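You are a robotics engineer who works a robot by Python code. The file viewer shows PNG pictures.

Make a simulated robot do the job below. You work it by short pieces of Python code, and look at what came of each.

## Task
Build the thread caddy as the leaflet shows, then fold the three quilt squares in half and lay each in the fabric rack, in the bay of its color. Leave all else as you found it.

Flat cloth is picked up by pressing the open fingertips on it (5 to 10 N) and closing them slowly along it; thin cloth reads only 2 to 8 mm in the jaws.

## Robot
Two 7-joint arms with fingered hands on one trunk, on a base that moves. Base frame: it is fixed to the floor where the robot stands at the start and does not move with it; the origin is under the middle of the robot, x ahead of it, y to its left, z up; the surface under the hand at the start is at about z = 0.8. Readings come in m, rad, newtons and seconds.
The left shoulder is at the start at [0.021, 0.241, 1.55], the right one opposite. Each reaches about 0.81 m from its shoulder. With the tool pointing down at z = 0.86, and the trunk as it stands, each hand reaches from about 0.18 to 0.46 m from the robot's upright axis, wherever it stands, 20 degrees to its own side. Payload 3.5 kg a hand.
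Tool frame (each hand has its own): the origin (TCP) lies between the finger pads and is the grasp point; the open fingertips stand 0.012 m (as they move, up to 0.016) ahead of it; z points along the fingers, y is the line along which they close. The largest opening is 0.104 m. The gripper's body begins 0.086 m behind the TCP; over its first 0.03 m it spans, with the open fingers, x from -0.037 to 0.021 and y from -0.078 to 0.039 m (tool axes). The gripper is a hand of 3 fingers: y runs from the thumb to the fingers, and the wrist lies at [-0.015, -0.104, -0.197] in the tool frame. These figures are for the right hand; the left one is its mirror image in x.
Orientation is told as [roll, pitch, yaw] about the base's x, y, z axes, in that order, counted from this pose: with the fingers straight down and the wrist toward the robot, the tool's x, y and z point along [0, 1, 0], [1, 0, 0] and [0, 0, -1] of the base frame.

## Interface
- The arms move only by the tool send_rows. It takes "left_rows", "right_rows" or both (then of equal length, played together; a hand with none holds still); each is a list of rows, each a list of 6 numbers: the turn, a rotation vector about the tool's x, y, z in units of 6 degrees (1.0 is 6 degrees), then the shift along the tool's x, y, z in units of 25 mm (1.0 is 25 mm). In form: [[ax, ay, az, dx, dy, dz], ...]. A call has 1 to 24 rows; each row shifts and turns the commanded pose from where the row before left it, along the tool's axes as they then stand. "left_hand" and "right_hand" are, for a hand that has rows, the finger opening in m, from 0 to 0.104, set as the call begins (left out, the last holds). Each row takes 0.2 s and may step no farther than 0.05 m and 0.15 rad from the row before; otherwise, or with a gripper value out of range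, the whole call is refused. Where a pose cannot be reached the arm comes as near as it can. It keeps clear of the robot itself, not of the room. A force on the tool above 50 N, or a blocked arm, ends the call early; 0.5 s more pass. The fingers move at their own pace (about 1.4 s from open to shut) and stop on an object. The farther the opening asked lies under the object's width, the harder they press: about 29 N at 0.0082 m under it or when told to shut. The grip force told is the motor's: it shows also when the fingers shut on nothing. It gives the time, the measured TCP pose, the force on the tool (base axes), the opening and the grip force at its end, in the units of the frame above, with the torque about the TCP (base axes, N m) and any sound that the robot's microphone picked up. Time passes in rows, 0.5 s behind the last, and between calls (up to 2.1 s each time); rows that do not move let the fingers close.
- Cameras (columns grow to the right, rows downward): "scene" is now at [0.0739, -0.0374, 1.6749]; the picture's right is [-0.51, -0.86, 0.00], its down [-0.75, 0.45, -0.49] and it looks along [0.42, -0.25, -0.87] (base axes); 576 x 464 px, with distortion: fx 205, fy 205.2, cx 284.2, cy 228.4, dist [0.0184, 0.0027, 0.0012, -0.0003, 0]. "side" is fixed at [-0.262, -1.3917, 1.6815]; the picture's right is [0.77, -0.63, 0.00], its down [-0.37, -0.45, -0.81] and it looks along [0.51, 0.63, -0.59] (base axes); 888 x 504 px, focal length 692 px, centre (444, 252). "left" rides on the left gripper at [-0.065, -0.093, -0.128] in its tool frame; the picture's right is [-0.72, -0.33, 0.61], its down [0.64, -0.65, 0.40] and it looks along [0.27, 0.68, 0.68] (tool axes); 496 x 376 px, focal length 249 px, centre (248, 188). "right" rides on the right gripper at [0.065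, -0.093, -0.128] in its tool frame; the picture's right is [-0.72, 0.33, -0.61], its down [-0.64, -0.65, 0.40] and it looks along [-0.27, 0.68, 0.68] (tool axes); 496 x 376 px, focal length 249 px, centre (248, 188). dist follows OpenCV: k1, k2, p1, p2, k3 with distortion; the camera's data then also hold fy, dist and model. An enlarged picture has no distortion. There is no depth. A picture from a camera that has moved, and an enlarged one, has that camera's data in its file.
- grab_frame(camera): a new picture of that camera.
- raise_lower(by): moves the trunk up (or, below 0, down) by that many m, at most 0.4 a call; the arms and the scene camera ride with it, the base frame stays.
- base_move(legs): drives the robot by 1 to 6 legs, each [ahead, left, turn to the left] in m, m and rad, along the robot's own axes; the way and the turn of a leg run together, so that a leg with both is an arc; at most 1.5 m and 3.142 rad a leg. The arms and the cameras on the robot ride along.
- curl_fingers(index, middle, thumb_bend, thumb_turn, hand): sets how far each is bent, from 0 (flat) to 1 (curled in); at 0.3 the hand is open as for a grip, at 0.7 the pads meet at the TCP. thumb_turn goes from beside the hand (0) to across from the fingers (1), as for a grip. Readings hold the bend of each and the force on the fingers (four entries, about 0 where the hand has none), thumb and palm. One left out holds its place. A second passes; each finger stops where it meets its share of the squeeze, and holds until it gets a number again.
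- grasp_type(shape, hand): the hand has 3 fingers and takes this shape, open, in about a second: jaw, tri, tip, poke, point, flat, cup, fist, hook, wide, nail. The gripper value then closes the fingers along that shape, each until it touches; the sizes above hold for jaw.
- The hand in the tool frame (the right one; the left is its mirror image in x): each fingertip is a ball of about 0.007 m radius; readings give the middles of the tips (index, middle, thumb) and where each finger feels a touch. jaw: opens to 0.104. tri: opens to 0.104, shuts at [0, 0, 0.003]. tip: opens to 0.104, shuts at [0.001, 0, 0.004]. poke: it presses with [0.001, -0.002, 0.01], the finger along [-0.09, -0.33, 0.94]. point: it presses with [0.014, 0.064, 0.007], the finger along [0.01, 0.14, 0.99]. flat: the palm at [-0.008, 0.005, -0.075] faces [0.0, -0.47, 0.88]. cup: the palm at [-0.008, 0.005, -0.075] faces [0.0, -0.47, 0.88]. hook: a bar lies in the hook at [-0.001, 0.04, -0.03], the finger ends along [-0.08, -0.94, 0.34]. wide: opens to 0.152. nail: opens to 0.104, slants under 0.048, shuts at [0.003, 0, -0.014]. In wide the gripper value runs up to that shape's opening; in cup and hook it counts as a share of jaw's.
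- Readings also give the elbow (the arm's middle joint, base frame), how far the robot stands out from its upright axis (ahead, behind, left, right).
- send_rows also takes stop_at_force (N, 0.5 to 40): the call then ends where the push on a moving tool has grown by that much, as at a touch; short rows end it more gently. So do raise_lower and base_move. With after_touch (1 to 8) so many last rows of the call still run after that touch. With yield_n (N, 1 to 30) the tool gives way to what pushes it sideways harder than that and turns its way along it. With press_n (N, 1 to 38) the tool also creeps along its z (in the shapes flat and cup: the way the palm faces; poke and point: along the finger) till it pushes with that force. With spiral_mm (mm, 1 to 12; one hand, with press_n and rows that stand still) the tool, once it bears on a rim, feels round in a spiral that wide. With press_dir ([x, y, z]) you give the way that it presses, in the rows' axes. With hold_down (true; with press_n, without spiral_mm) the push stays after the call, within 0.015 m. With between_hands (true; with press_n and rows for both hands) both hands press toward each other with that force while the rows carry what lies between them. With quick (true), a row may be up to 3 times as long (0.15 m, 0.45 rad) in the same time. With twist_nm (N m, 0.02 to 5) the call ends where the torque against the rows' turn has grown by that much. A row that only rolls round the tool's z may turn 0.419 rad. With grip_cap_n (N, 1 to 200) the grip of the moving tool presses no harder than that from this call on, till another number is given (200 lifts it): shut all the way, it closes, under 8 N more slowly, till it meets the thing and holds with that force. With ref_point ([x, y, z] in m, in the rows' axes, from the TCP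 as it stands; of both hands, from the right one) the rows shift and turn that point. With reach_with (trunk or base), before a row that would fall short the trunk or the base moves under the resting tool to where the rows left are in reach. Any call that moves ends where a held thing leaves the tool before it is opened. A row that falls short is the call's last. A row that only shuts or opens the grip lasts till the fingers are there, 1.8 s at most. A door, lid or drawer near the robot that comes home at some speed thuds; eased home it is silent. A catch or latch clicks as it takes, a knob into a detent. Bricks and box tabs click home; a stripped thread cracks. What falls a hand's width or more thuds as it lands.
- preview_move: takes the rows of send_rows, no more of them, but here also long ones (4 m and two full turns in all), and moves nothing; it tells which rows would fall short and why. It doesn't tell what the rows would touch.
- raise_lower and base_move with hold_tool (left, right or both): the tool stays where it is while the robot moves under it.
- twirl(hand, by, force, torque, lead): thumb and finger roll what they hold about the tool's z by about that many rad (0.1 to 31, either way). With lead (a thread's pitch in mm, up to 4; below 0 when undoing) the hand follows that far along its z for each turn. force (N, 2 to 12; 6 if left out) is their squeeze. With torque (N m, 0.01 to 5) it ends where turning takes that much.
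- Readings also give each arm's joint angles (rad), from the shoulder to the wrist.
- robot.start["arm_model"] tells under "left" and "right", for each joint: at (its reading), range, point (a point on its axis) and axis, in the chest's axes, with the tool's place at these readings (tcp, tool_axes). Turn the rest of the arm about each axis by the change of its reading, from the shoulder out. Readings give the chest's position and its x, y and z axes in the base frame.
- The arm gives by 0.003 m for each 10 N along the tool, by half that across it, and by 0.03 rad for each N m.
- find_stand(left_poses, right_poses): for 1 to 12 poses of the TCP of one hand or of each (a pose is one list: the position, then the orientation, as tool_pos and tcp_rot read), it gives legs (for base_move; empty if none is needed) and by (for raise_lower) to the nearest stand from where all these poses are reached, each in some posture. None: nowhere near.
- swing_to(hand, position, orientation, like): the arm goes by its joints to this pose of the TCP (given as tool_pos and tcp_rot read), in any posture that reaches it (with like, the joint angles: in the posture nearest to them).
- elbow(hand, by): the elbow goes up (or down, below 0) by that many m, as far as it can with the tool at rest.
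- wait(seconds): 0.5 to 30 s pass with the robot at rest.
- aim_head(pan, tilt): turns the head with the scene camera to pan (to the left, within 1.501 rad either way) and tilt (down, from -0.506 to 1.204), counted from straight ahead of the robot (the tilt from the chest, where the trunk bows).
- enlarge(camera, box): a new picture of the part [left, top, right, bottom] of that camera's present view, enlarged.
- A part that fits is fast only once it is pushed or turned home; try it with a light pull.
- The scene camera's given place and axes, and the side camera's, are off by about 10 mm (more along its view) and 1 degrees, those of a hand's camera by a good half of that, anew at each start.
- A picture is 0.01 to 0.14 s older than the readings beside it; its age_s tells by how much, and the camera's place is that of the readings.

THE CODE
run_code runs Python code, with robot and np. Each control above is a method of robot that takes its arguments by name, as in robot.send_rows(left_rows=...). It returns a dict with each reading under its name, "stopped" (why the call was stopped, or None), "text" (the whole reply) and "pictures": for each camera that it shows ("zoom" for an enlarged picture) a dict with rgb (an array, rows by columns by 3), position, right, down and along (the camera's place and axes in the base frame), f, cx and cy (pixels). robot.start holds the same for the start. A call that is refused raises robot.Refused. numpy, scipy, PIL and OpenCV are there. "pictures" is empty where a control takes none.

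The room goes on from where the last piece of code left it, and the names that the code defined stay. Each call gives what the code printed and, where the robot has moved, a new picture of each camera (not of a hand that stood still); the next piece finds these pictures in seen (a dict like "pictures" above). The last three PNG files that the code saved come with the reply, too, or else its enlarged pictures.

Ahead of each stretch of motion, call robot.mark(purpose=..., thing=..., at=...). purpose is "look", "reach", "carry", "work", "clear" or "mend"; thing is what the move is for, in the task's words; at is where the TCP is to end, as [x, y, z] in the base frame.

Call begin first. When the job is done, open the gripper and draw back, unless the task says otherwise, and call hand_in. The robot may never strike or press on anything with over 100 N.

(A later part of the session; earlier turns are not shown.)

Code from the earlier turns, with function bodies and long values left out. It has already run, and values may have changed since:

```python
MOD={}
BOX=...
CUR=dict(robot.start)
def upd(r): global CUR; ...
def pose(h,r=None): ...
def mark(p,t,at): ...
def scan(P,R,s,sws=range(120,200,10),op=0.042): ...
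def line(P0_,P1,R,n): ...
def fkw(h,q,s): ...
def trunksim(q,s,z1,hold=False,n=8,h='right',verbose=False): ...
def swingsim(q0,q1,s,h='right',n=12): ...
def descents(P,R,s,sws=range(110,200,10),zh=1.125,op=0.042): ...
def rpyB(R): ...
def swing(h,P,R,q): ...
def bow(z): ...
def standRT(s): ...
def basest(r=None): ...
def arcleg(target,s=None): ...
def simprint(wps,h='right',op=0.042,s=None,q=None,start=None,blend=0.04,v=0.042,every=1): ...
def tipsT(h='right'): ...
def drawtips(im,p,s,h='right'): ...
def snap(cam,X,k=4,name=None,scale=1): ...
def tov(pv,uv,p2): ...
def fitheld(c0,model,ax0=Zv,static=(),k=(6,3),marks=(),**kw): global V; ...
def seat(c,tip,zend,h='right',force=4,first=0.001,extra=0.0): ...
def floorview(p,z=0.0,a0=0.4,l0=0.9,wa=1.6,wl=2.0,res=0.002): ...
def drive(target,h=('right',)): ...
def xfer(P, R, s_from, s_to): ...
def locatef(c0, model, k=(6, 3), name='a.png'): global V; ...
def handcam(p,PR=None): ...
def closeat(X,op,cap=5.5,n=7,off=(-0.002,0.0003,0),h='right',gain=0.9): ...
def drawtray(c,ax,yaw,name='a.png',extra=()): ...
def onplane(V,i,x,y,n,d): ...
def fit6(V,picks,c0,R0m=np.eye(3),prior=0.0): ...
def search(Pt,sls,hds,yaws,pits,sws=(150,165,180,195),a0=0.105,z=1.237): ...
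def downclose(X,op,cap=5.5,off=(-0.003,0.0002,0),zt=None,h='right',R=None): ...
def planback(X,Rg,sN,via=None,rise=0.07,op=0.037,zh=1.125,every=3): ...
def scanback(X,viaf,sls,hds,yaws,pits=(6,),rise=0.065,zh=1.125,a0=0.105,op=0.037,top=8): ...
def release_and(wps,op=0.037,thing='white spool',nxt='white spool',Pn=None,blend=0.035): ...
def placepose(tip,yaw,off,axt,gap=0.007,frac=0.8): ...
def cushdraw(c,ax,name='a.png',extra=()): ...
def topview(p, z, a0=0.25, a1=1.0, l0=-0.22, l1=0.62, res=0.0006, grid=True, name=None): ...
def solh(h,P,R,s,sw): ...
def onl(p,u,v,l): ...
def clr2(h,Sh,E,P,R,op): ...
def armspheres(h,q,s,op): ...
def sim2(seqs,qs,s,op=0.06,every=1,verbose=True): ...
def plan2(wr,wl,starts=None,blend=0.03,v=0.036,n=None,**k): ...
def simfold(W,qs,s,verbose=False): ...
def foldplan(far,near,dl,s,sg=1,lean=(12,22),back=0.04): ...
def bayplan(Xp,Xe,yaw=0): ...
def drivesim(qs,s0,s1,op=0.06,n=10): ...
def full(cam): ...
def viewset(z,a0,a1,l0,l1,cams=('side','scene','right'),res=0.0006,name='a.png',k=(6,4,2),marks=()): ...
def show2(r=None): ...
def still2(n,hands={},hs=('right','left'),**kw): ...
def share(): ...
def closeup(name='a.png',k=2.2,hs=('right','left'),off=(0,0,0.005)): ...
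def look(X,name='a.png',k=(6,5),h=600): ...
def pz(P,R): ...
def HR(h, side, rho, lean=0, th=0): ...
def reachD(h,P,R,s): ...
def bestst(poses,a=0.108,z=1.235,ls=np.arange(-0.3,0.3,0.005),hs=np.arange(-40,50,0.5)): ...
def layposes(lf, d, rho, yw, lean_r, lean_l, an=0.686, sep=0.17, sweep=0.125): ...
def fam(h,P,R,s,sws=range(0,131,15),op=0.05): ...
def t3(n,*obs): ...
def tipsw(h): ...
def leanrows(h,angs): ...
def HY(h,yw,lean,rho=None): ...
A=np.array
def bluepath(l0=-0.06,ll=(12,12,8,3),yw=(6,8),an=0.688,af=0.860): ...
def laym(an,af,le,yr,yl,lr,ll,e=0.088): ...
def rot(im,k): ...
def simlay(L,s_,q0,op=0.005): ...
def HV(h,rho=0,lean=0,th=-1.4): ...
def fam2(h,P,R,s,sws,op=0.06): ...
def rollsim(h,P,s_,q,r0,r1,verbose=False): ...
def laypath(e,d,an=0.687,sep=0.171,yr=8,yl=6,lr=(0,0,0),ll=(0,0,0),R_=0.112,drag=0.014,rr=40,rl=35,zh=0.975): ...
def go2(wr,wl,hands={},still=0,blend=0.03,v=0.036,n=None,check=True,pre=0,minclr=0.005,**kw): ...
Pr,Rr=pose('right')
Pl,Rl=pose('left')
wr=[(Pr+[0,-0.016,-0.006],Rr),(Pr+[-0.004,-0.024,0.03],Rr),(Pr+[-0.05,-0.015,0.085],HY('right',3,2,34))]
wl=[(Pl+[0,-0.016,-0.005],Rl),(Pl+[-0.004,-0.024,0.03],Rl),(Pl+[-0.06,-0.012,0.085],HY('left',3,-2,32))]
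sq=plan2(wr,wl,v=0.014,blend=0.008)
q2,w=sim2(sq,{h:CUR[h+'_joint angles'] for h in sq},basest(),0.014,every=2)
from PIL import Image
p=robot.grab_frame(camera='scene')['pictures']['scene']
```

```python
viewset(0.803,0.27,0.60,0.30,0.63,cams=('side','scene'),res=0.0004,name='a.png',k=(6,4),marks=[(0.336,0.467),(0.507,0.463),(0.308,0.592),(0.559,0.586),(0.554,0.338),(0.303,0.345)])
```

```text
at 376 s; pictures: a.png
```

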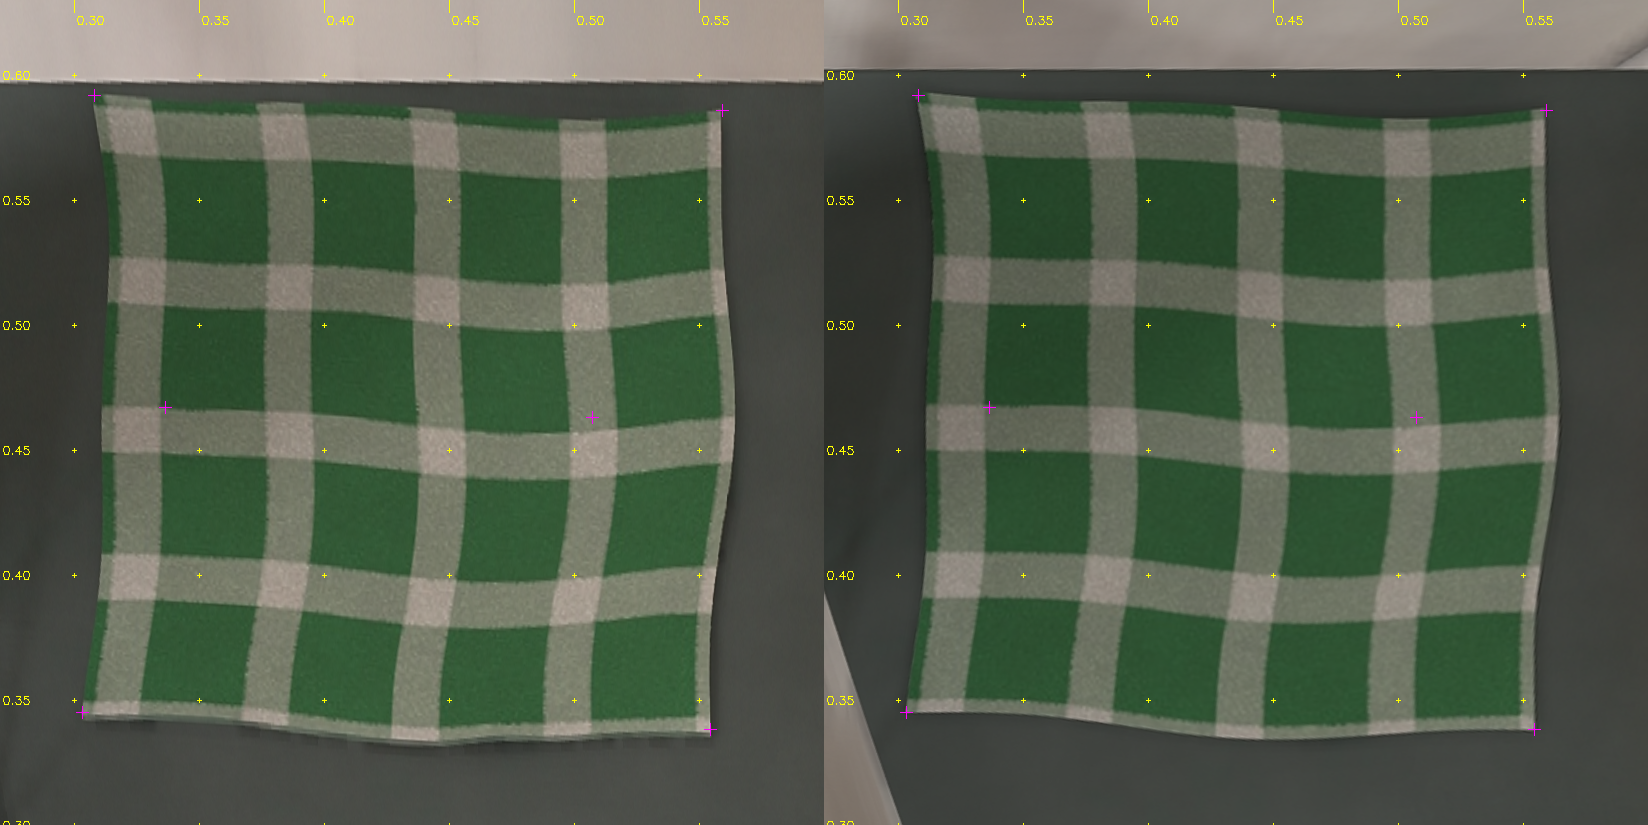

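```python
s0=basest();q0={h:A(CUR[h+'_joint angles']) for h in('right','left')}
GP={'right':A([0.507,0.4595,0]),'left':A([0.336,0.467,0])}
def Z(h,z): return GP[h]+[0,0,z]
def simgreen(s_,verbose=False,yr=9,yl=6,e=0.305):
    st={h:xfer(*pose(h),s0,s_) for h in q0};res=[]
    def stage(name,wr,wl,qs,st,op,**k):
        sq=plan2(wr,wl,st,**k);q2,w=sim2(sq,qs,s_,op,verbose=verbose,every=2);print('  ',name,len(sq['right']),w,'\n       R',q2['right'].round(2),'L',q2['left'].round(2));return q2,{h:sq[h][-1] for h in sq}
    q,st=stage('hover',[(Z('right',0.89),HV('right',0,0)),(Z('right',0.82),HV('right',0,0))],[(Z('left',0.89),HV('left',0,0)),(Z('left',0.82),HV('left',0,0))],q0,st,0.06)
    q,st=stage('roll',[(Z('right',0.8175),HV('right',35,6))],[(Z('left',0.8175),HV('left',35,6))],q,st,0.018)
    q,st=stage('lift',[(Z('right',0.96),HV('right',35,6))],[(Z('left',0.96),HV('left',35,6))],q,st,0.005)
    q,st=stage('carry',[(A([0.8625,e,0.975]),HY('right',yr,0,41))],[(A([0.692,e,0.975]),HY('left',yl,0,35))],q,st,0.005)
    LL=[(e,0.926),(e-0.038,0.91),(e-0.088,0.878),(e-0.135,0.835)]
    q,st=stage('lay',[(A([0.8625,l,z]),HY('right',yr,0,41)) for l,z in LL],[(A([0.692,l,z]),HY('left',yl,0,35)) for l,z in LL],q,st,0.005,v=0.017,blend=0.02)
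    return q
for s_ in [(0.106,0.215,20,s0[3]),(0.106,0.24,20,s0[3]),(0.106,0.19,20,s0[3]),(0.106,0.23,15,s0[3])]:
    print(s_);simgreen(s_)
```

```text
(0.106, 0.215, 20, np.float64(1.2345))
   hover 15 {'err': 0.0, 'clr': 0.045, 'torso': 0.109, 'arms': 0.042, 'margin': 0.393, 'q6': 0.507, 'D': 0.494} 
       R [ 1.22  0.14 -1.66  1.32  1.11 -0.68  0.08] L [ 1.18  0.95 -1.74  1.98  1.69 -0.81 -1.16]
   roll 7 {'err': 0.0, 'clr': 0.042, 'torso': 0.095, 'arms': 0.053, 'margin': 0.372, 'q6': 0.158, 'D': 0.489} 
       R [ 1.2   0.01 -1.84  1.49  0.29 -1.06  0.5 ] L [ 0.91  1.21 -1.75  2.14  1.69 -0.16 -1.79]
   lift 6 {'err': 0.0, 'clr': 0.032, 'torso': 0.099, 'arms': 0.058, 'margin': 0.009, 'q6': 0.171, 'D': 0.458} 
       R [ 1.44  0.06 -1.66  1.77  0.57 -1.31  0.41] L [ 1.22  1.45 -1.64  2.5   1.56 -0.42 -1.33]
   carry 13 {'err': 0.0, 'clr': 0.03, 'torso': 0.106, 'arms': 0.022, 'margin': 0.029, 'q6': 0.436, 'D': 0.542} 
       R [ 1.53  0.4  -1.67  0.95  1.17 -0.49 -0.5 ] L [ 1.44  0.09 -1.49  1.17  1.44 -0.68 -1.01]
   lay 14 {'err': 0.111, 'clr': 0.013, 'torso': 0.024, 'arms': 0.022, 'margin': 0.0, 'q6': 0.168, 'D': 0.579} 
       R [ 1.26  0.59 -1.68  0.88  1.64 -0.17 -1.11] L [ 1.18 -0.4  -1.68  0.47  1.64 -0.41 -1.34]
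(0.106, 0.24, 20, np.float64(1.2345))
   hover 14 {'err': 0.0, 'clr': 0.027, 'torso': 0.105, 'arms': 0.043, 'margin': 0.363, 'q6': 0.508, 'D': 0.493} 
       R [ 1.22  0.23 -1.67  1.42  1.07 -0.68  0.12] L [ 1.18  0.9  -1.75  2.    1.61 -0.78 -1.04]
   roll 7 {'err': 0.0, 'clr': 0.021, 'torso': 0.096, 'arms': 0.053, 'margin': 0.335, 'q6': 0.151, 'D': 0.471} 
       R [ 1.17  0.1  -1.82  1.6   0.25 -1.1   0.49] L [ 0.9   1.16 -1.76  2.17  1.07 -0.15 -1.17]
   lift 6 {'err': 0.022, 'clr': 0.007, 'torso': 0.086, 'arms': 0.058, 'margin': 0.0, 'q6': 0.189, 'D': 0.438} 
       R [ 1.42  0.14 -1.64  1.87  0.54 -1.34  0.41] L [ 1.14  1.38 -1.58  2.51  1.28 -0.44 -1.05]
   carry 13 {'err': 0.008, 'clr': 0.007, 'torso': 0.093, 'arms': 0.022, 'margin': 0.0, 'q6': 0.472, 'D': 0.532} 
       R [ 1.53  0.48 -1.66  1.04  1.16 -0.49 -0.5 ] L [ 1.4   0.03 -1.44  1.14  1.35 -0.71 -0.97]
   lay 14 {'err': 1.42, 'clr': 0.013, 'torso': 0.026, 'arms': 0.022, 'margin': 0.0, 'q6': 0.179, 'D': 0.581} 
       R [ 1.23  0.65 -1.6   0.91  1.73 -0.19 -1.26] L [ 2.97 -0.34  0.11  0.03  2.86 -2.01 -3.  ]
(0.106, 0.19, 20, np.float64(1.2345))
   hover 15 {'err': 0.0, 'clr': 0.051, 'torso': 0.104, 'arms': 0.042, 'margin': 0.428, 'q6': 0.507, 'D': 0.512} 
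       R [ 1.22  0.05 -1.65  1.2   1.16 -0.67  0.03] L [ 1.18  1.   -1.72  1.94  1.76 -0.84 -1.26]
   roll 7 {'err': 0.0, 'clr': 0.065, 'torso': 0.082, 'arms': 0.053, 'margin': 0.322, 'q6': 0.247, 'D': 0.507} 
       R [ 1.22 -0.08 -1.86  1.37  0.33 -1.02  0.51] L [ 0.79  1.26 -1.58  2.09  2.01 -0.25 -2.13]
   lift 6 {'err': 0.0, 'clr': 0.059, 'torso': 0.086, 'arms': 0.058, 'margin': 0.064, 'q6': 0.252, 'D': 0.478} 
       R [ 1.47 -0.02 -1.68  1.65  0.6  -1.26  0.42] L [ 1.15  1.51 -1.56  2.45  1.81 -0.45 -1.6 ]
   carry 13 {'err': 0.0, 'clr': 0.055, 'torso': 0.107, 'arms': 0.022, 'margin': 0.081, 'q6': 0.46, 'D': 0.552} 
       R [ 1.54  0.31 -1.68  0.85  1.21 -0.49 -0.52] L [ 1.42  0.15 -1.46  1.19  1.47 -0.7  -1.08]
   lay 14 {'err': 0.009, 'clr': 0.013, 'torso': 0.024, 'arms': 0.022, 'margin': 0.0, 'q6': 0.167, 'D': 0.579} 
       R [ 1.28  0.53 -1.71  0.84  1.56 -0.17 -0.99] L [ 1.15 -0.4  -1.46  0.42  1.54 -0.47 -1.47]
(0.106, 0.23, 15, np.float64(1.2345))
   hover 16 {'err': 0.0, 'clr': 0.027, 'torso': 0.107, 'arms': 0.042, 'margin': 0.301, 'q6': 0.506, 'D': 0.502} 
       R [ 1.22  0.07 -1.67  1.27  1.18 -0.68 -0.02] L [ 1.17  1.04 -1.77  2.07  1.61 -0.73 -1.05]
   roll 7 {'err': 0.0, 'clr': 0.023, 'torso': 0.088, 'arms': 0.053, 'margin': 0.299, 'q6': 0.078, 'D': 0.496} 
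       R [ 1.2  -0.04 -1.86  1.47  0.3  -1.02  0.46] L [ 0.81  1.27 -1.73  2.2   0.97 -0.08 -1.09]
   lift 6 {'err': 0.046, 'clr': 0.014, 'torso': 0.091, 'arms': 0.058, 'margin': 0.0, 'q6': 0.11, 'D': 0.462} 
       R [ 1.45  0.01 -1.67  1.75  0.58 -1.26  0.38] L [ 1.11  1.55 -1.61  2.51  1.34 -0.36 -1.15]
   carry 13 {'err': 0.034, 'clr': 0.013, 'torso': 0.104, 'arms': 0.022, 'margin': 0.0, 'q6': 0.391, 'D': 0.557} 
       R [ 1.52  0.26 -1.64  0.8   1.34 -0.48 -0.72] L [ 1.41  0.2  -1.46  1.3   1.3  -0.7  -0.85]
   lay 14 {'err': 0.0, 'clr': 0.013, 'torso': 0.031, 'arms': 0.022, 'margin': 0.042, 'q6': 0.297, 'D': 0.575} 
       R [ 1.18  0.43 -1.4   0.69  1.76 -0.31 -1.5 ] L [ 1.15 -0.36 -1.51  0.53  1.34 -0.44 -1.16]
at 376 s; pictures: none, as the robot has not moved
```

```python
for s_ in [(0.106,0.16,20,s0[3]),(0.106,0.14,22,s0[3]),(0.106,0.17,17,s0[3]),(0.106,0.15,18,s0[3]),(0.106,0.185,15,s0[3])]:
    print(s_);simgreen(s_)
print(MOD['left']['rng'],BOX)
```

```text
(0.106, 0.16, 20, np.float64(1.2345))
   hover 16 {'err': 0.0, 'clr': 0.051, 'torso': 0.085, 'arms': 0.042, 'margin': 0.334, 'q6': 0.506, 'D': 0.534} 
       R [ 1.22 -0.07 -1.64  1.02  1.23 -0.67 -0.06] L [ 1.18  1.05 -1.7   1.88  1.84 -0.88 -1.39]
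   roll 7 {'err': 0.0, 'clr': 0.093, 'torso': 0.065, 'arms': 0.053, 'margin': 0.209, 'q6': 0.337, 'D': 0.529} 
       R [ 1.24 -0.19 -1.89  1.21  0.4  -0.96  0.5 ] L [ 0.74  1.3  -1.5   2.03  2.25 -0.34 -2.37]
   lift 6 {'err': 0.0, 'clr': 0.09, 'torso': 0.069, 'arms': 0.058, 'margin': 0.14, 'q6': 0.341, 'D': 0.503} 
       R [ 1.51 -0.12 -1.71  1.51  0.65 -1.2   0.41] L [ 1.06  1.56 -1.45  2.37  2.05 -0.51 -1.85]
   carry 13 {'err': 0.0, 'clr': 0.086, 'torso': 0.092, 'arms': 0.022, 'margin': 0.152, 'q6': 0.48, 'D': 0.565} 
       R [ 1.53  0.18 -1.67  0.69  1.29 -0.48 -0.61] L [ 1.4   0.21 -1.41  1.2   1.5  -0.73 -1.16]
   lay 14 {'err': 0.0, 'clr': 0.013, 'torso': 0.046, 'arms': 0.022, 'margin': 0.123, 'q6': 0.182, 'D': 0.574} 
       R [ 1.28  0.44 -1.71  0.77  1.49 -0.18 -0.92] L [ 1.15 -0.28 -1.47  0.6   1.47 -0.49 -1.38]
(0.106, 0.14, 22, np.float64(1.2345))
   hover 16 {'err': 0.0, 'clr': 0.052, 'torso': 0.08, 'arms': 0.042, 'margin': 0.305, 'q6': 0.506, 'D': 0.542} 
       R [ 1.22 -0.1  -1.62  0.95  1.24 -0.66 -0.08] L [ 1.18  1.02 -1.67  1.81  1.89 -0.94 -1.47]
   roll 7 {'err': 0.0, 'clr': 0.108, 'torso': 0.059, 'arms': 0.053, 'margin': 0.175, 'q6': 0.429, 'D': 0.538} 
       R [ 1.25 -0.23 -1.9   1.13  0.43 -0.94  0.51] L [ 0.76  1.28 -1.47  1.96  2.29 -0.43 -2.41]
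   lift 6 {'err': 0.0, 'clr': 0.113, 'torso': 0.064, 'arms': 0.058, 'margin': 0.189, 'q6': 0.433, 'D': 0.514} 
       R [ 1.53 -0.15 -1.72  1.44  0.67 -1.18  0.42] L [ 1.05  1.53 -1.4   2.3   2.14 -0.59 -1.94]
   carry 13 {'err': 0.0, 'clr': 0.108, 'torso': 0.088, 'arms': 0.022, 'margin': 0.229, 'q6': 0.482, 'D': 0.567} 
       R [ 1.53  0.18 -1.69  0.67  1.27 -0.48 -0.56] L [ 1.4   0.18 -1.4   1.13  1.59 -0.74 -1.27]
   lay 14 {'err': 0.0, 'clr': 0.013, 'torso': 0.043, 'arms': 0.022, 'margin': 0.106, 'q6': 0.156, 'D': 0.575} 
       R [ 1.31  0.45 -1.8   0.79  1.29 -0.16 -0.62] L [ 1.15 -0.3  -1.45  0.55  1.56 -0.51 -1.51]
(0.106, 0.17, 17, np.float64(1.2345))
   hover 16 {'err': 0.0, 'clr': 0.051, 'torso': 0.078, 'arms': 0.042, 'margin': 0.293, 'q6': 0.507, 'D': 0.537} 
       R [ 1.21 -0.11 -1.64  0.99  1.26 -0.67 -0.13] L [ 1.17  1.11 -1.73  1.95  1.81 -0.83 -1.34]
   roll 7 {'err': 0.0, 'clr': 0.079, 'torso': 0.06, 'arms': 0.053, 'margin': 0.18, 'q6': 0.26, 'D': 0.533} 
       R [ 1.24 -0.22 -1.9   1.2   0.41 -0.94  0.48] L [ 0.69  1.35 -1.51  2.08  2.32 -0.26 -2.44]
   lift 6 {'err': 0.0, 'clr': 0.077, 'torso': 0.064, 'arms': 0.058, 'margin': 0.081, 'q6': 0.263, 'D': 0.504} 
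       R [ 1.51 -0.15 -1.72  1.5   0.66 -1.18  0.39] L [ 1.04  1.63 -1.48  2.43  2.03 -0.45 -1.84]
   carry 13 {'err': 0.0, 'clr': 0.074, 'torso': 0.087, 'arms': 0.022, 'margin': 0.092, 'q6': 0.447, 'D': 0.574} 
       R [ 1.51  0.08 -1.63  0.56  1.4  -0.48 -0.79] L [ 1.38  0.27 -1.38  1.28  1.42 -0.74 -1.06]
   lay 14 {'err': 0.0, 'clr': 0.013, 'torso': 0.06, 'arms': 0.022, 'margin': 0.207, 'q6': 0.259, 'D': 0.582} 
       R [ 1.22  0.35 -1.51  0.64  1.64 -0.26 -1.26] L [ 1.15 -0.19 -1.48  0.73  1.33 -0.48 -1.18]
(0.106, 0.15, 18, np.float64(1.2345))
   hover 16 {'err': 0.0, 'clr': 0.051, 'torso': 0.067, 'arms': 0.042, 'margin': 0.231, 'q6': 0.507, 'D': 0.549} 
       R [ 1.21 -0.17 -1.62  0.89  1.29 -0.67 -0.18] L [ 1.17  1.11 -1.7   1.89  1.87 -0.87 -1.43]
   roll 7 {'err': 0.0, 'clr': 0.1, 'torso': 0.05, 'arms': 0.053, 'margin': 0.121, 'q6': 0.336, 'D': 0.544} 
       R [ 1.25 -0.28 -1.93  1.1   0.45 -0.9   0.48] L [ 0.71  1.35 -1.49  2.02  2.4  -0.34 -2.53]
   lift 6 {'err': 0.0, 'clr': 0.099, 'torso': 0.054, 'arms': 0.058, 'margin': 0.135, 'q6': 0.339, 'D': 0.518} 
       R [ 1.53 -0.2  -1.74  1.42  0.69 -1.14  0.4 ] L [ 1.01  1.64 -1.42  2.37  2.16 -0.5  -1.97]
   carry 13 {'err': 0.0, 'clr': 0.095, 'torso': 0.079, 'arms': 0.022, 'margin': 0.155, 'q6': 0.482, 'D': 0.579} 
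       R [ 1.51  0.01 -1.61  0.44  1.45 -0.48 -0.86] L [ 1.37  0.28 -1.36  1.26  1.47 -0.75 -1.14]
   lay 14 {'err': 1.46, 'clr': 0.013, 'torso': 0.065, 'arms': 0.021, 'margin': 0.0, 'q6': 0.416, 'D': 0.583} 
       R [ 2.97 -0.4  -0.26  0.03  2.49 -2.01 -3.  ] L [ 1.15 -0.17 -1.46  0.74  1.36 -0.49 -1.25]
(0.106, 0.185, 15, np.float64(1.2345))
   hover 16 {'err': 0.0, 'clr': 0.051, 'torso': 0.079, 'arms': 0.042, 'margin': 0.301, 'q6': 0.507, 'D': 0.534} 
       R [ 1.21 -0.1  -1.65  1.03  1.26 -0.68 -0.14] L [ 1.17  1.13 -1.75  2.    1.77 -0.78 -1.27]
   roll 7 {'err': 0.0, 'clr': 0.063, 'torso': 0.062, 'arms': 0.053, 'margin': 0.195, 'q6': 0.186, 'D': 0.529} 
       R [ 1.23 -0.21 -1.9   1.24  0.39 -0.94  0.47] L [ 0.65  1.36 -1.51  2.13  2.29 -0.19 -2.42]
   lift 6 {'err': 0.0, 'clr': 0.061, 'torso': 0.066, 'arms': 0.058, 'margin': 0.022, 'q6': 0.186, 'D': 0.498} 
       R [ 1.5  -0.14 -1.71  1.54  0.65 -1.18  0.38] L [ 1.07  1.66 -1.54  2.49  1.92 -0.39 -1.75]
   carry 13 {'err': 0.0, 'clr': 0.058, 'torso': 0.088, 'arms': 0.022, 'margin': 0.034, 'q6': 0.394, 'D': 0.575} 
       R [ 1.51  0.05 -1.6   0.52  1.45 -0.48 -0.88] L [ 1.38  0.3  -1.4   1.33  1.36 -0.72 -0.97]
   lay 14 {'err': 0.001, 'clr': 0.013, 'torso': 0.064, 'arms': 0.022, 'margin': 0.177, 'q6': 0.301, 'D': 0.583} 
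       R [ 1.2   0.3  -1.41  0.57  1.72 -0.31 -1.45] L [ 1.15 -0.17 -1.5   0.77  1.25 -0.46 -1.06]
[[-1.1519  2.9671]
 [-0.4014  2.5656]
 [-2.5656  2.5656]
 [ 0.0349  2.5133]
 [-2.8623  2.8623]
 [-2.0071  2.0071]
 [-3.002   3.002 ]] {'leaf': (array([ 0.647, -0.398,  0.933]), array([0.154, 0.21 , 0.003]), array([[ 0.4961,  0.    , -0.8682],
       [ 0.    ,  1.    ,  0.    ],
       [ 0.8682,  0.    ,  0.4961]])), 'strut': (array([ 0.716, -0.4  ,  0.89 ]), array([0.095, 0.13 , 0.004]), array([[-0.39 ,  0.   ,  0.921],
       [ 0.   ,  1.   ,  0.   ],
       [ 0.921,  0.   ,  0.39 ]])), 'leaf2': (array([ 0.845, -0.99 ,  0.935]), array([0.154, 0.21 , 0.003]), array([[ 0.4961,  0.    , -0.8682],
       [ 0.    ,  1.    ,  0.    ],
       [ 0.8682,  0.    ,  0.4961]])), 'wall': (array([1.2525, 0.    , 1.5   ]), array([0.2475, 3.    , 1.5   ]), None), 'wall2': (array([0.   , 1.175, 1.5  ]), array([2.   , 0.325, 1.5  ]), None), 'table': (array([ 0.6225, -0.7   ,  0.75  ]), array([0.3575, 1.3   , 0.05  ]), None), 'post': (array([ 0.413 , -0.323 ,  0.8805]), array([0.005 , 0.005 , 0.0805]), None), 'white': (array([-0.66,  0.55,  0.74]), array([0.47, 0.31, 0.04]), None), 'tray': (array([ 0.413, -0.323,  0.865]), array([0.062, 0.062, 0.061]), None), 'cush': (array([ 0.413, -0.323,  0.97 ]), array([0.024, 0.024, 0.027]), None), 'rf': (array([0.644 , 0.2215, 0.82  ]), array([0.004 , 0.3525, 0.02  ]), None), 'rb': (array([0.961 , 0.2215, 0.82  ]), array([0.004 , 0.3525, 0.02  ]), None), 'r0': (array([ 0.8025, -0.1275,  0.82  ]), array([0.1625, 0.0035, 0.02  ]), None), 'r1': (array([0.8025, 0.105 , 0.82  ]), array([0.1625, 0.004 , 0.02  ]), None), 'r2': (array([0.8025, 0.338 , 0.82  ]), array([0.1625, 0.004 , 0.02  ]), None), 'r3': (array([0.8025, 0.57  , 0.82  ]), array([0.1625, 0.004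 , 0.02  ]), None)}
at 376 s; pictures: none, as the robot has not moved
```

```python
sG=(0.106,0.162,20.0,s0[3])
drivesim(q0,s0,sG,op=0.014,n=6)
print(arcleg(sG))
```

```text
[ 0.107  0.375 20.085  1.234] r [0.81 0.38 0.92] 0.075 r2 | l [0.63 0.38 0.92] 0.067 rf |  legs 0.011
[ 0.107  0.339 20.071  1.234] r [0.81 0.34 0.92] 0.069 r2 | l [0.63 0.35 0.92] 0.067 rf |  legs 0.036
[ 0.107  0.304 20.057  1.234] r [0.81 0.31 0.92] 0.070 r2 | l [0.63 0.31 0.92] 0.067 rf |  legs 0.063
[ 0.107  0.268 20.043  1.234] r [0.81 0.27 0.92] 0.084 r2 | l [0.63 0.28 0.92] 0.067 rf |  legs 0.091
[ 0.106  0.233 20.028  1.234] r [0.81 0.23 0.92] 0.107 r2 | l [0.63 0.24 0.92] 0.067 rf |  legs 0.109
[ 0.106  0.197 20.014  1.234] r [0.81 0.2  0.92] 0.102 r1 | l [0.63 0.2  0.92] 0.067 rf |  legs 0.120
[ 0.106  0.162 20.     1.234] r [0.81 0.16 0.92] 0.082 r1 | l [0.63 0.17 0.92] 0.067 rf |  legs 0.134
[-0.07394488471213911, -0.1996432698411556, -0.001491680414945435]
at 376 s; pictures: none, as the robot has not moved
```

```python
mark('reach','green quilt square',Z('right',0.85))
r=drive(sG[:3],h=('right','left'))
s0=basest();q0={h:A(CUR[h+'_joint angles']) for h in('right','left')}
_=simgreen(s0)
```

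```text
t 378.2 stopped None stand [ 0.1417  0.1719 19.9945  1.2353]
right P [0.8134 0.1603 0.9199] ypr [ 87.1   1.9 -34.1] F [-0.2 -0.3  0. ] op 0.0139 grip 0.1 
   q [1.435, 0.716, -1.635, 1.276, 1.353, -0.489, -0.731] E [ 0.5292 -0.1321  1.1715] sw 95 D 0.501 clr (np.float64(0.07832177323360609), 'r1')
   fingers [0.0, 0.1, 0.0, 0.0, 0.0, 0.0] [[0.0062, 0.0139, 0.0037], [-0.0108, 0.0143, 0.0036], [0.0007, -0.0158, 0.0024]]
left P [0.6302 0.1663 0.9197] ypr [-87.    2.3  32.2] F [ 0.5  0.9 -0.5] op 0.0156 grip 0.1 
   q [1.37, -0.012, -1.618, 1.295, 1.168, -0.658, -0.674] E [0.3598 0.4742 1.1416] sw -82 D 0.496 clr (np.float64(0.06643120478411613), 'rf')
   fingers [0.1, 0.0, 0.0, 0.0, 0.0, 0.0] [[-0.006, 0.0136, 0.0045], [0.0106, 0.0143, 0.0038], [-0.0001, -0.0151, 0.003]]
   base [ 0.1072  0.1594 19.9945  1.2353]
   hover 16 {'err': 0.0, 'clr': 0.05, 'torso': 0.084, 'arms': 0.042, 'margin': 0.331, 'q6': 0.504, 'D': 0.534} 
       R [ 1.21 -0.07 -1.64  1.02  1.22 -0.67 -0.06] L [ 1.18  1.05 -1.7   1.88  1.84 -0.88 -1.39]
   roll 7 {'err': 0.0, 'clr': 0.093, 'torso': 0.064, 'arms': 0.053, 'margin': 0.205, 'q6': 0.337, 'D': 0.53} 
       R [ 1.24 -0.2  -1.89  1.2   0.4  -0.96  0.5 ] L [ 0.74  1.3  -1.5   2.03  2.26 -0.34 -2.39]
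   lift 6 {'err': 0.0, 'clr': 0.091, 'torso': 0.068, 'arms': 0.058, 'margin': 0.141, 'q6': 0.342, 'D': 0.504} 
       R [ 1.51 -0.12 -1.71  1.51  0.65 -1.2   0.41] L [ 1.06  1.57 -1.45  2.37  2.06 -0.51 -1.86]
   carry 13 {'err': 0.0, 'clr': 0.087, 'torso': 0.092, 'arms': 0.022, 'margin': 0.153, 'q6': 0.48, 'D': 0.565} 
       R [ 1.53  0.18 -1.68  0.69  1.28 -0.48 -0.59] L [ 1.39  0.21 -1.41  1.2   1.5  -0.73 -1.16]
   lay 14 {'err': 0.0, 'clr': 0.013, 'torso': 0.047, 'arms': 0.022, 'margin': 0.131, 'q6': 0.175, 'D': 0.573} 
       R [ 1.28  0.44 -1.72  0.77  1.48 -0.18 -0.89] L [ 1.15 -0.27 -1.47  0.61  1.46 -0.49 -1.36]
at 378 s; pictures: scene, right, left, side
```

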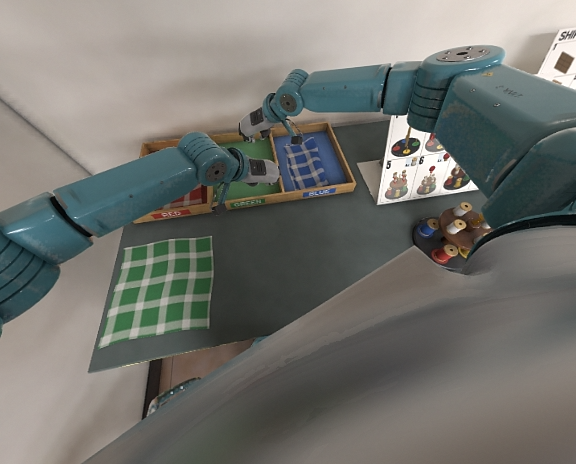

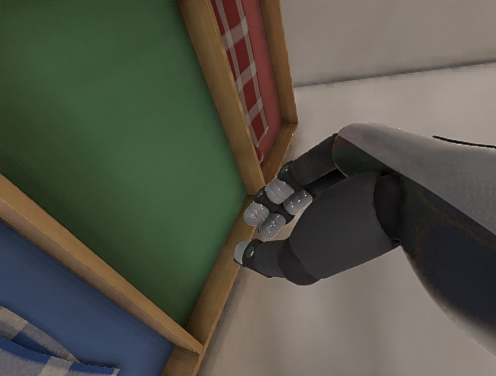

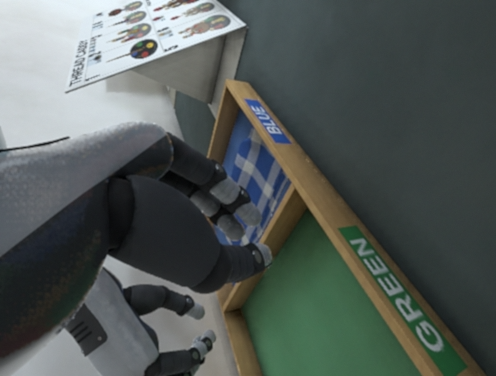

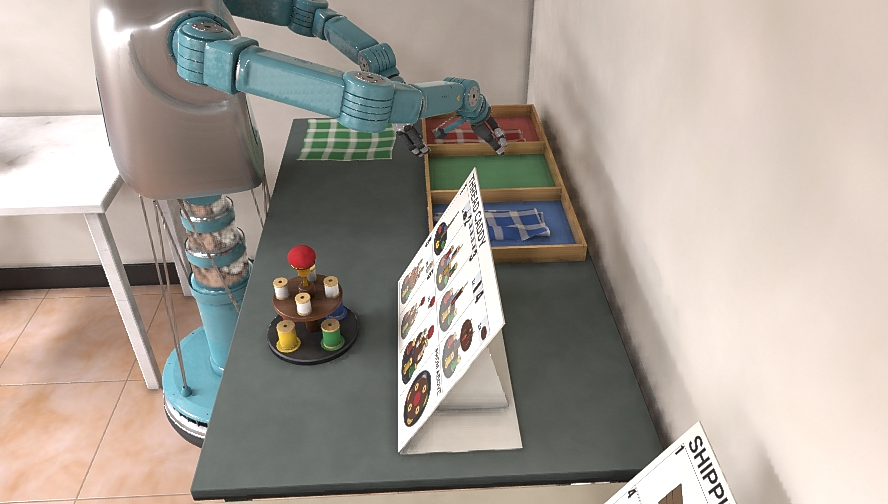

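```python
mark('reach','green quilt square',Z('right',0.823))
r=go2([(Z('right',0.89),HV('right',0,0.5)),(Z('right',0.823),HV('right',0,0.5))],[(Z('left',0.89),HV('left',0,0.1)),(Z('left',0.823),HV('left',0,0.1))],hands={'right':0.06,'left':0.06})
print(tipsw('right').round(4),tipsw('left').round(4))
viewset(0.803,0.27,0.60,0.30,0.63,cams=('scene','right','left'),res=0.00055,name='a.png',k=(4,2,2),marks=[tuple(t[:2]) for h in('right','left') for t in tipsw(h)])
```

```text
{'err': 0.0, 'clr': 0.05, 'torso': 0.084, 'arms': 0.042, 'margin': 0.328, 'q6': 0.504, 'D': 0.534}
t 382.5 stopped None heard None
right [0.506  0.4612 0.8236] [88.5  0.8  0. ] F [ 0.4 -0.6 -1. ] mean [0] op 0.0592 grip 0.1 q [ 1.22 -0.08 -1.62  1.02  1.22 -0.69 -0.06]
    fingers [0.0, 0.0, 0.0, 0.0, 0.1, 0.0] [[0.006, 0.0369, 0.0042], [-0.0117, 0.0374, 0.0033], [0.0003, -0.0377, 0.0034]] None
left [0.339  0.4693 0.8234] [-91.5   0.2   0. ] F [ 0.4 -0.8 -0.3] mean [0] op 0.0589 grip 0.1 q [ 1.17  1.05 -1.67  1.89  1.83 -0.9  -1.38]
    fingers [0.0, 0.0, 0.0, 0.0, 0.0, 0.0] [[-0.0057, 0.0364, 0.0039], [0.0113, 0.037, 0.0042], [-0.0002, -0.0386, 0.0032]] None
   miss {'right': array([-1. ,  1.7,  0.6]), 'left': array([3. , 2.3, 0.4])}
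[[0.5009 0.4982 0.8189]
 [0.5186 0.4982 0.8198]
 [0.5047 0.4234 0.8207]] [[0.3324 0.4331 0.8194]
 [0.3493 0.432  0.8191]
 [0.3398 0.5079 0.8203]]
at 383 s; pictures: scene, right, left, side, a.png
```

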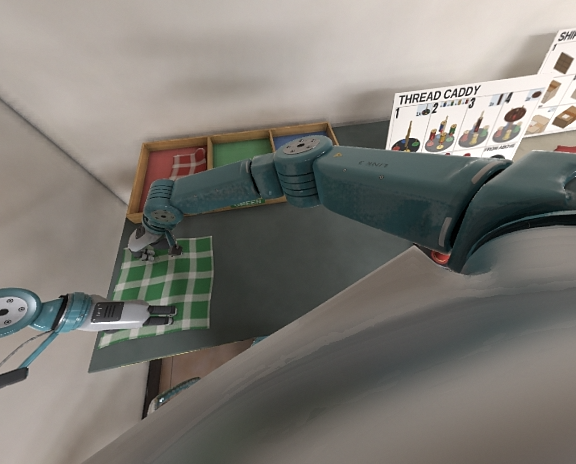

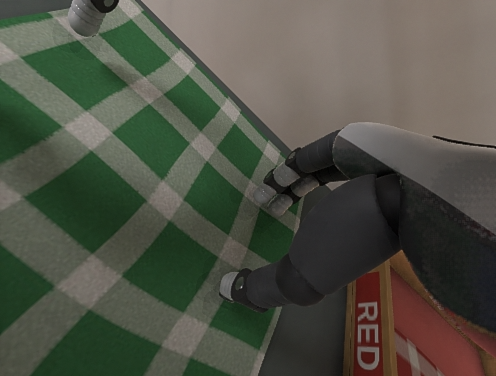

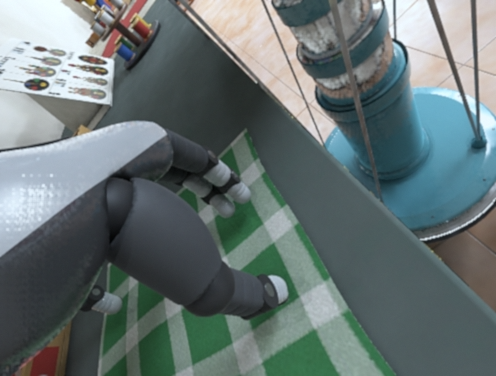

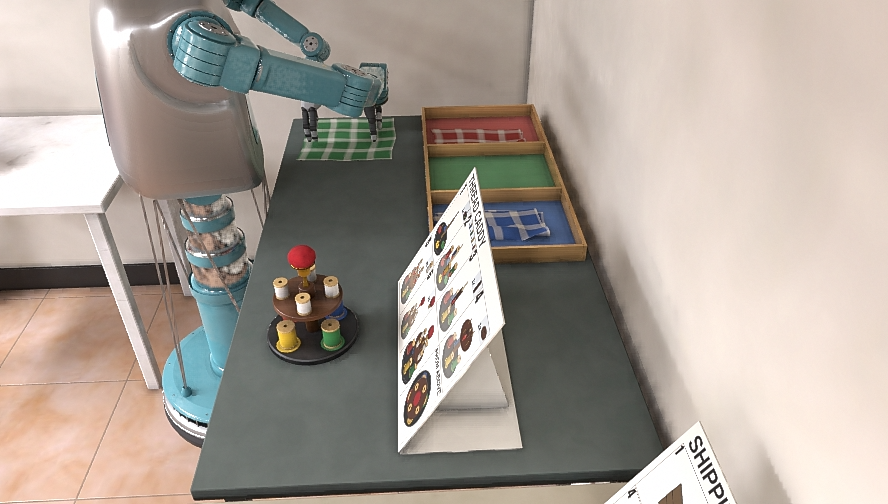

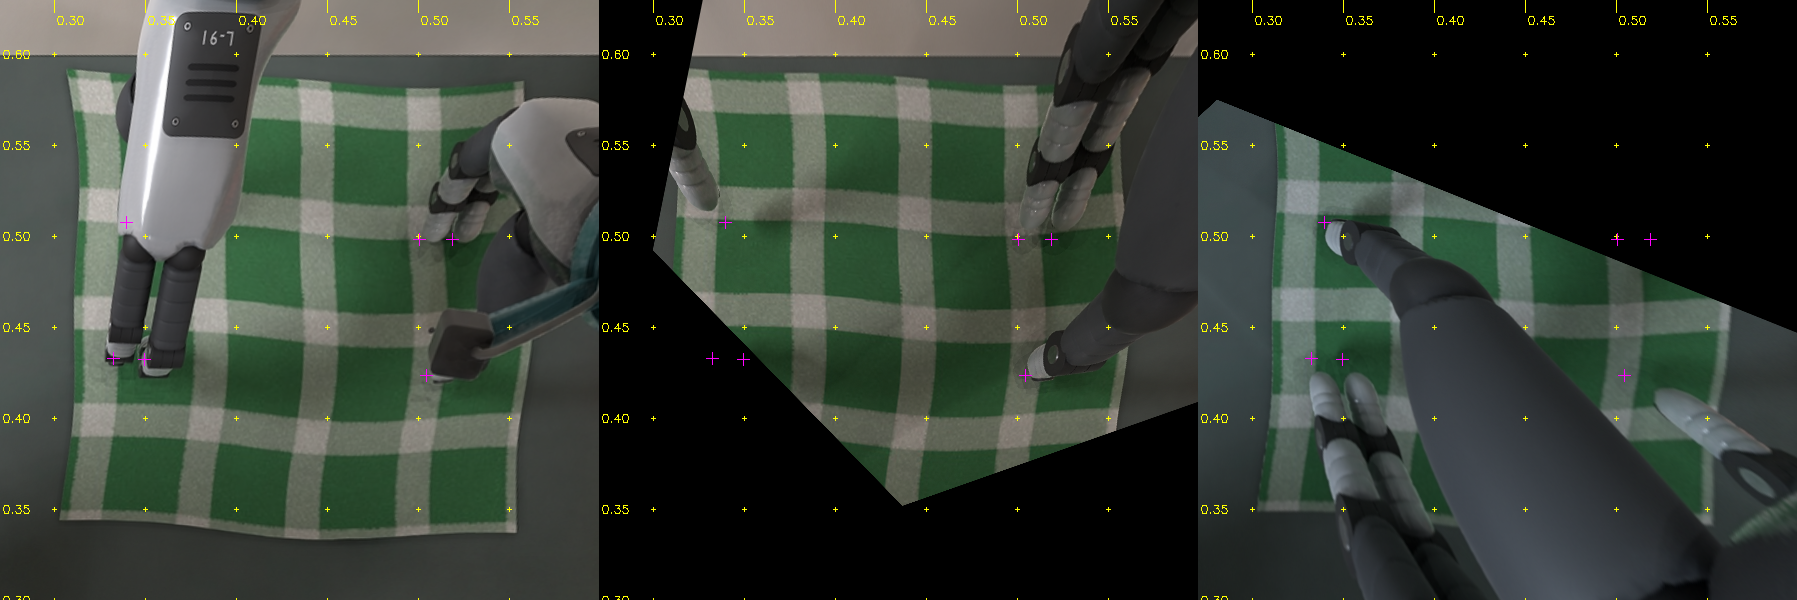

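```python
mark('work','green quilt square',Z('right',0.813))
r=still2(7,press_n=6.5);share();print(tipsw('right').round(4),tipsw('left').round(4))
closeup('a.png')
```

```text
t 384.4 stopped None heard None
right [0.5059 0.4606 0.8127] [88.5  0.2 -0.1] F [ 0.5 -1.5  6. ] mean [ 0.2 -0.3  2.8] op 0.0599 grip 0.1 q [ 1.19 -0.09 -1.62  0.98  1.22 -0.66 -0.09]
    fingers [0.0, 0.0, 0.0, 0.0, 0.0, 0.1] [[0.006, 0.0369, 0.0042], [-0.0109, 0.0355, 0.0039], [0.0003, -0.0377, 0.0034]] None
left [0.3379 0.4674 0.8125] [-91.4  -0.2  -0.1] F [-2.1  2.3  6.4] mean [0.3 0.6 2.2] op 0.058 grip 0.1 q [ 1.14  1.03 -1.67  1.85  1.84 -0.88 -1.41]
    fingers [0.1, 0.1, 0.1, 0.0, 0.0, 0.0] [[-0.006, 0.0361, 0.0043], [0.0108, 0.0358, 0.0036], [-0.0002, -0.0386, 0.0032]] None
right F tool [-0.5 -1.5 -6. ] M tool [-0.185 -0.06   0.021] centre of pressure x,y [-0.01    0.0308]
left F tool [-2.2 -2.2 -6.4] M tool [-0.164 -0.051  0.06 ] centre of pressure x,y [-0.0079  0.0257]
[[0.5009 0.4976 0.8083]
 [0.5177 0.4958 0.8087]
 [0.5046 0.4229 0.8095]] [[0.331  0.4314 0.8084]
 [0.3478 0.4313 0.809 ]
 [0.3387 0.506  0.8091]]
at 384 s; pictures: scene, right, left, side, a.png
```

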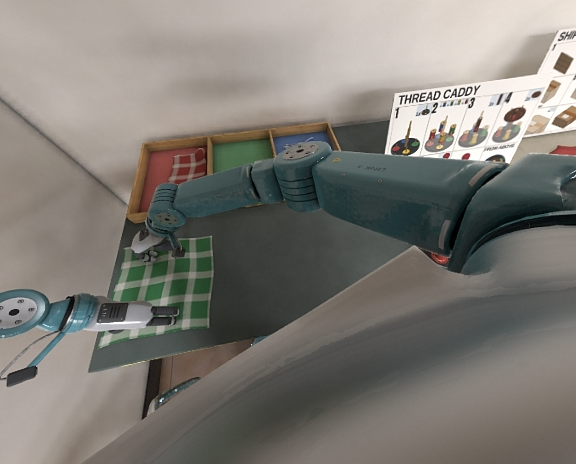

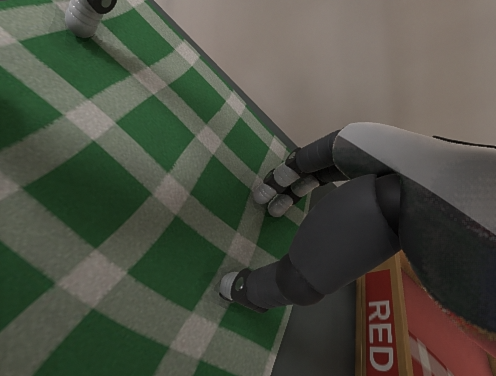

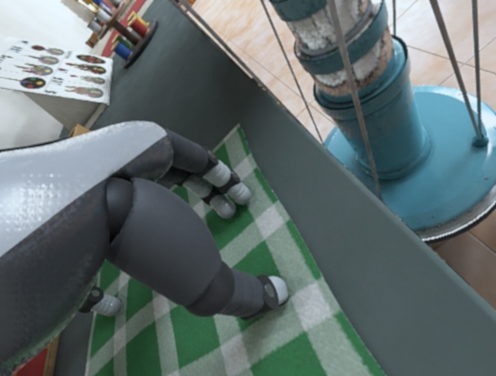

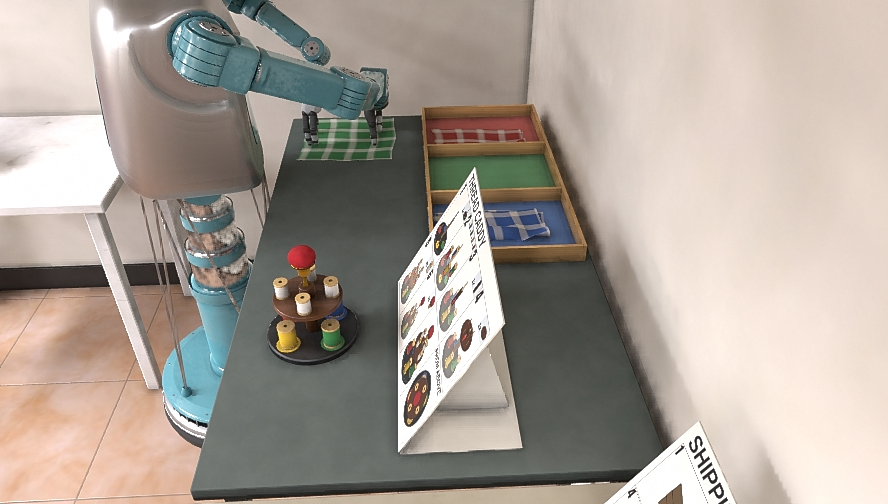

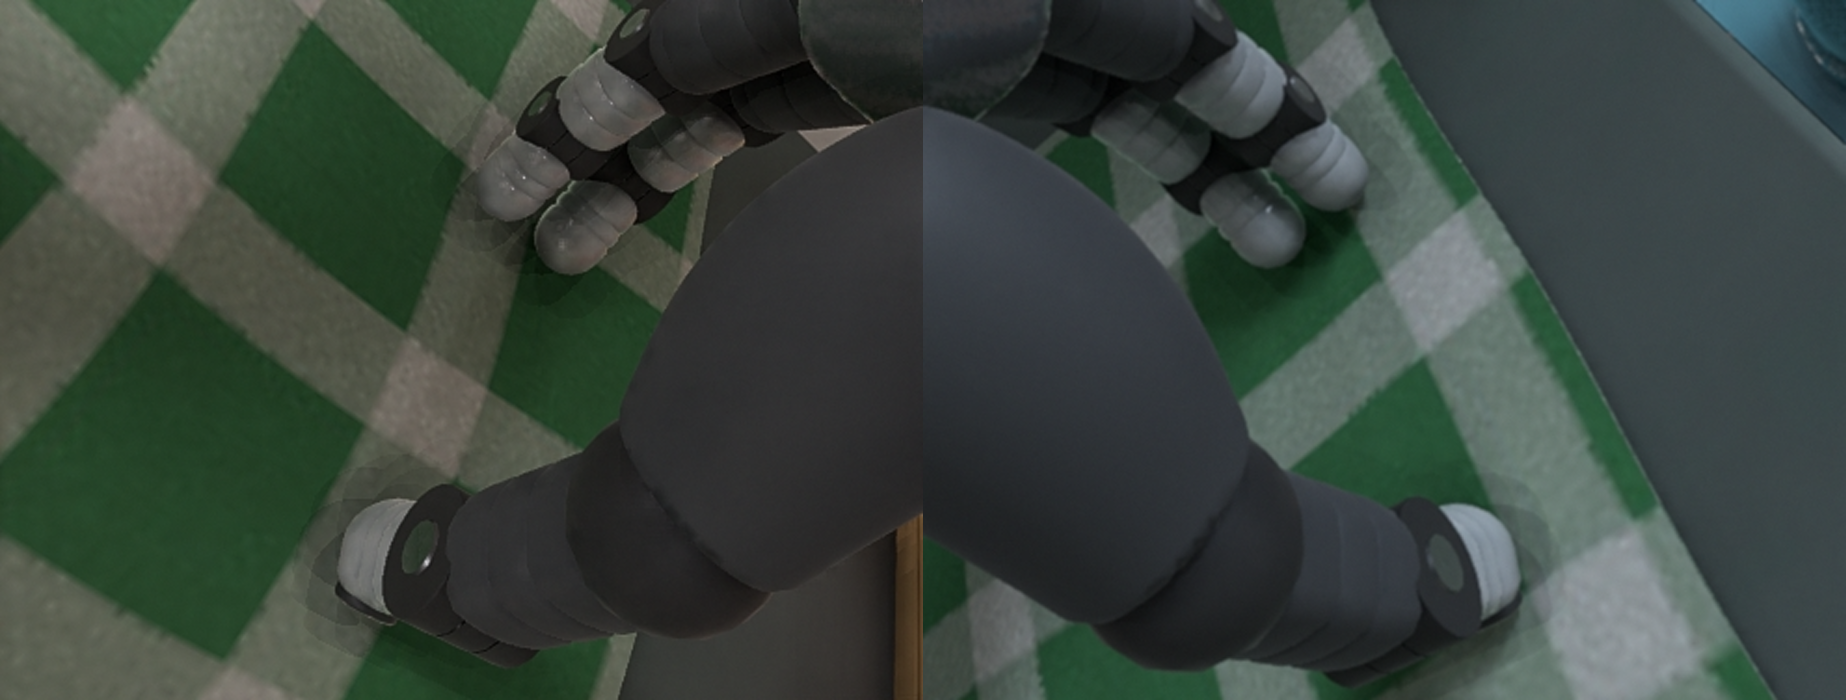

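```python
ar=leanrows('right',[-0.35])+[[0.]*6]*3;al=leanrows('left',[0.35])+[[0.]*6]*3
r=upd(robot.send_rows(right_rows=ar,left_rows=al,press_n=6.5));show2(r);share();print(tipsw('right').round(4),tipsw('left').round(4))
```

```text
t 385.7 stopped None heard None
right [0.5057 0.4601 0.8127] [88.5 -0.2 -0.3] F [ 1.4 -1.1  6.5] mean [-0.5 -1.3  6.6] op 0.0604 grip 0.0 q [ 1.19 -0.08 -1.62  1.    1.2  -0.66 -0.08]
    fingers [0.1, 0.0, 0.0, 0.0, 0.0, 0.0] [[0.006, 0.0369, 0.0042], [-0.0108, 0.0377, 0.0039], [0.0003, -0.0377, 0.0034]] None
left [0.3389 0.4653 0.8123] [-91.5  -0.3  -0.1] F [-0.2 -2.3  3.4] mean [-0.1  1.   5.6] op 0.0432 grip 3.7 q [ 1.14  1.03 -1.67  1.85  1.84 -0.88 -1.41]
    fingers [0.0, 0.0, 0.0, 0.0, 0.0, 0.1] [[-0.0064, 0.0301, 0.0039], [0.0116, 0.0278, 0.0035], [-0.0013, -0.0234, 0.0017]] None
right F tool [-1.5 -1.  -6.5] M tool [-0.083 -0.075  0.06 ] centre of pressure x,y [-0.0116  0.0127]
left F tool [-0.2  2.3 -3.4] M tool [-0.12  -0.009 -0.02 ] centre of pressure x,y [-0.0025  0.0355]
[[0.5007 0.4972 0.8086]
 [0.5175 0.4975 0.809 ]
 [0.5044 0.4225 0.8092]] [[0.3318 0.4353 0.8086]
 [0.3498 0.4372 0.8089]
 [0.3382 0.4887 0.8105]]
at 386 s; pictures: scene, left, side
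```

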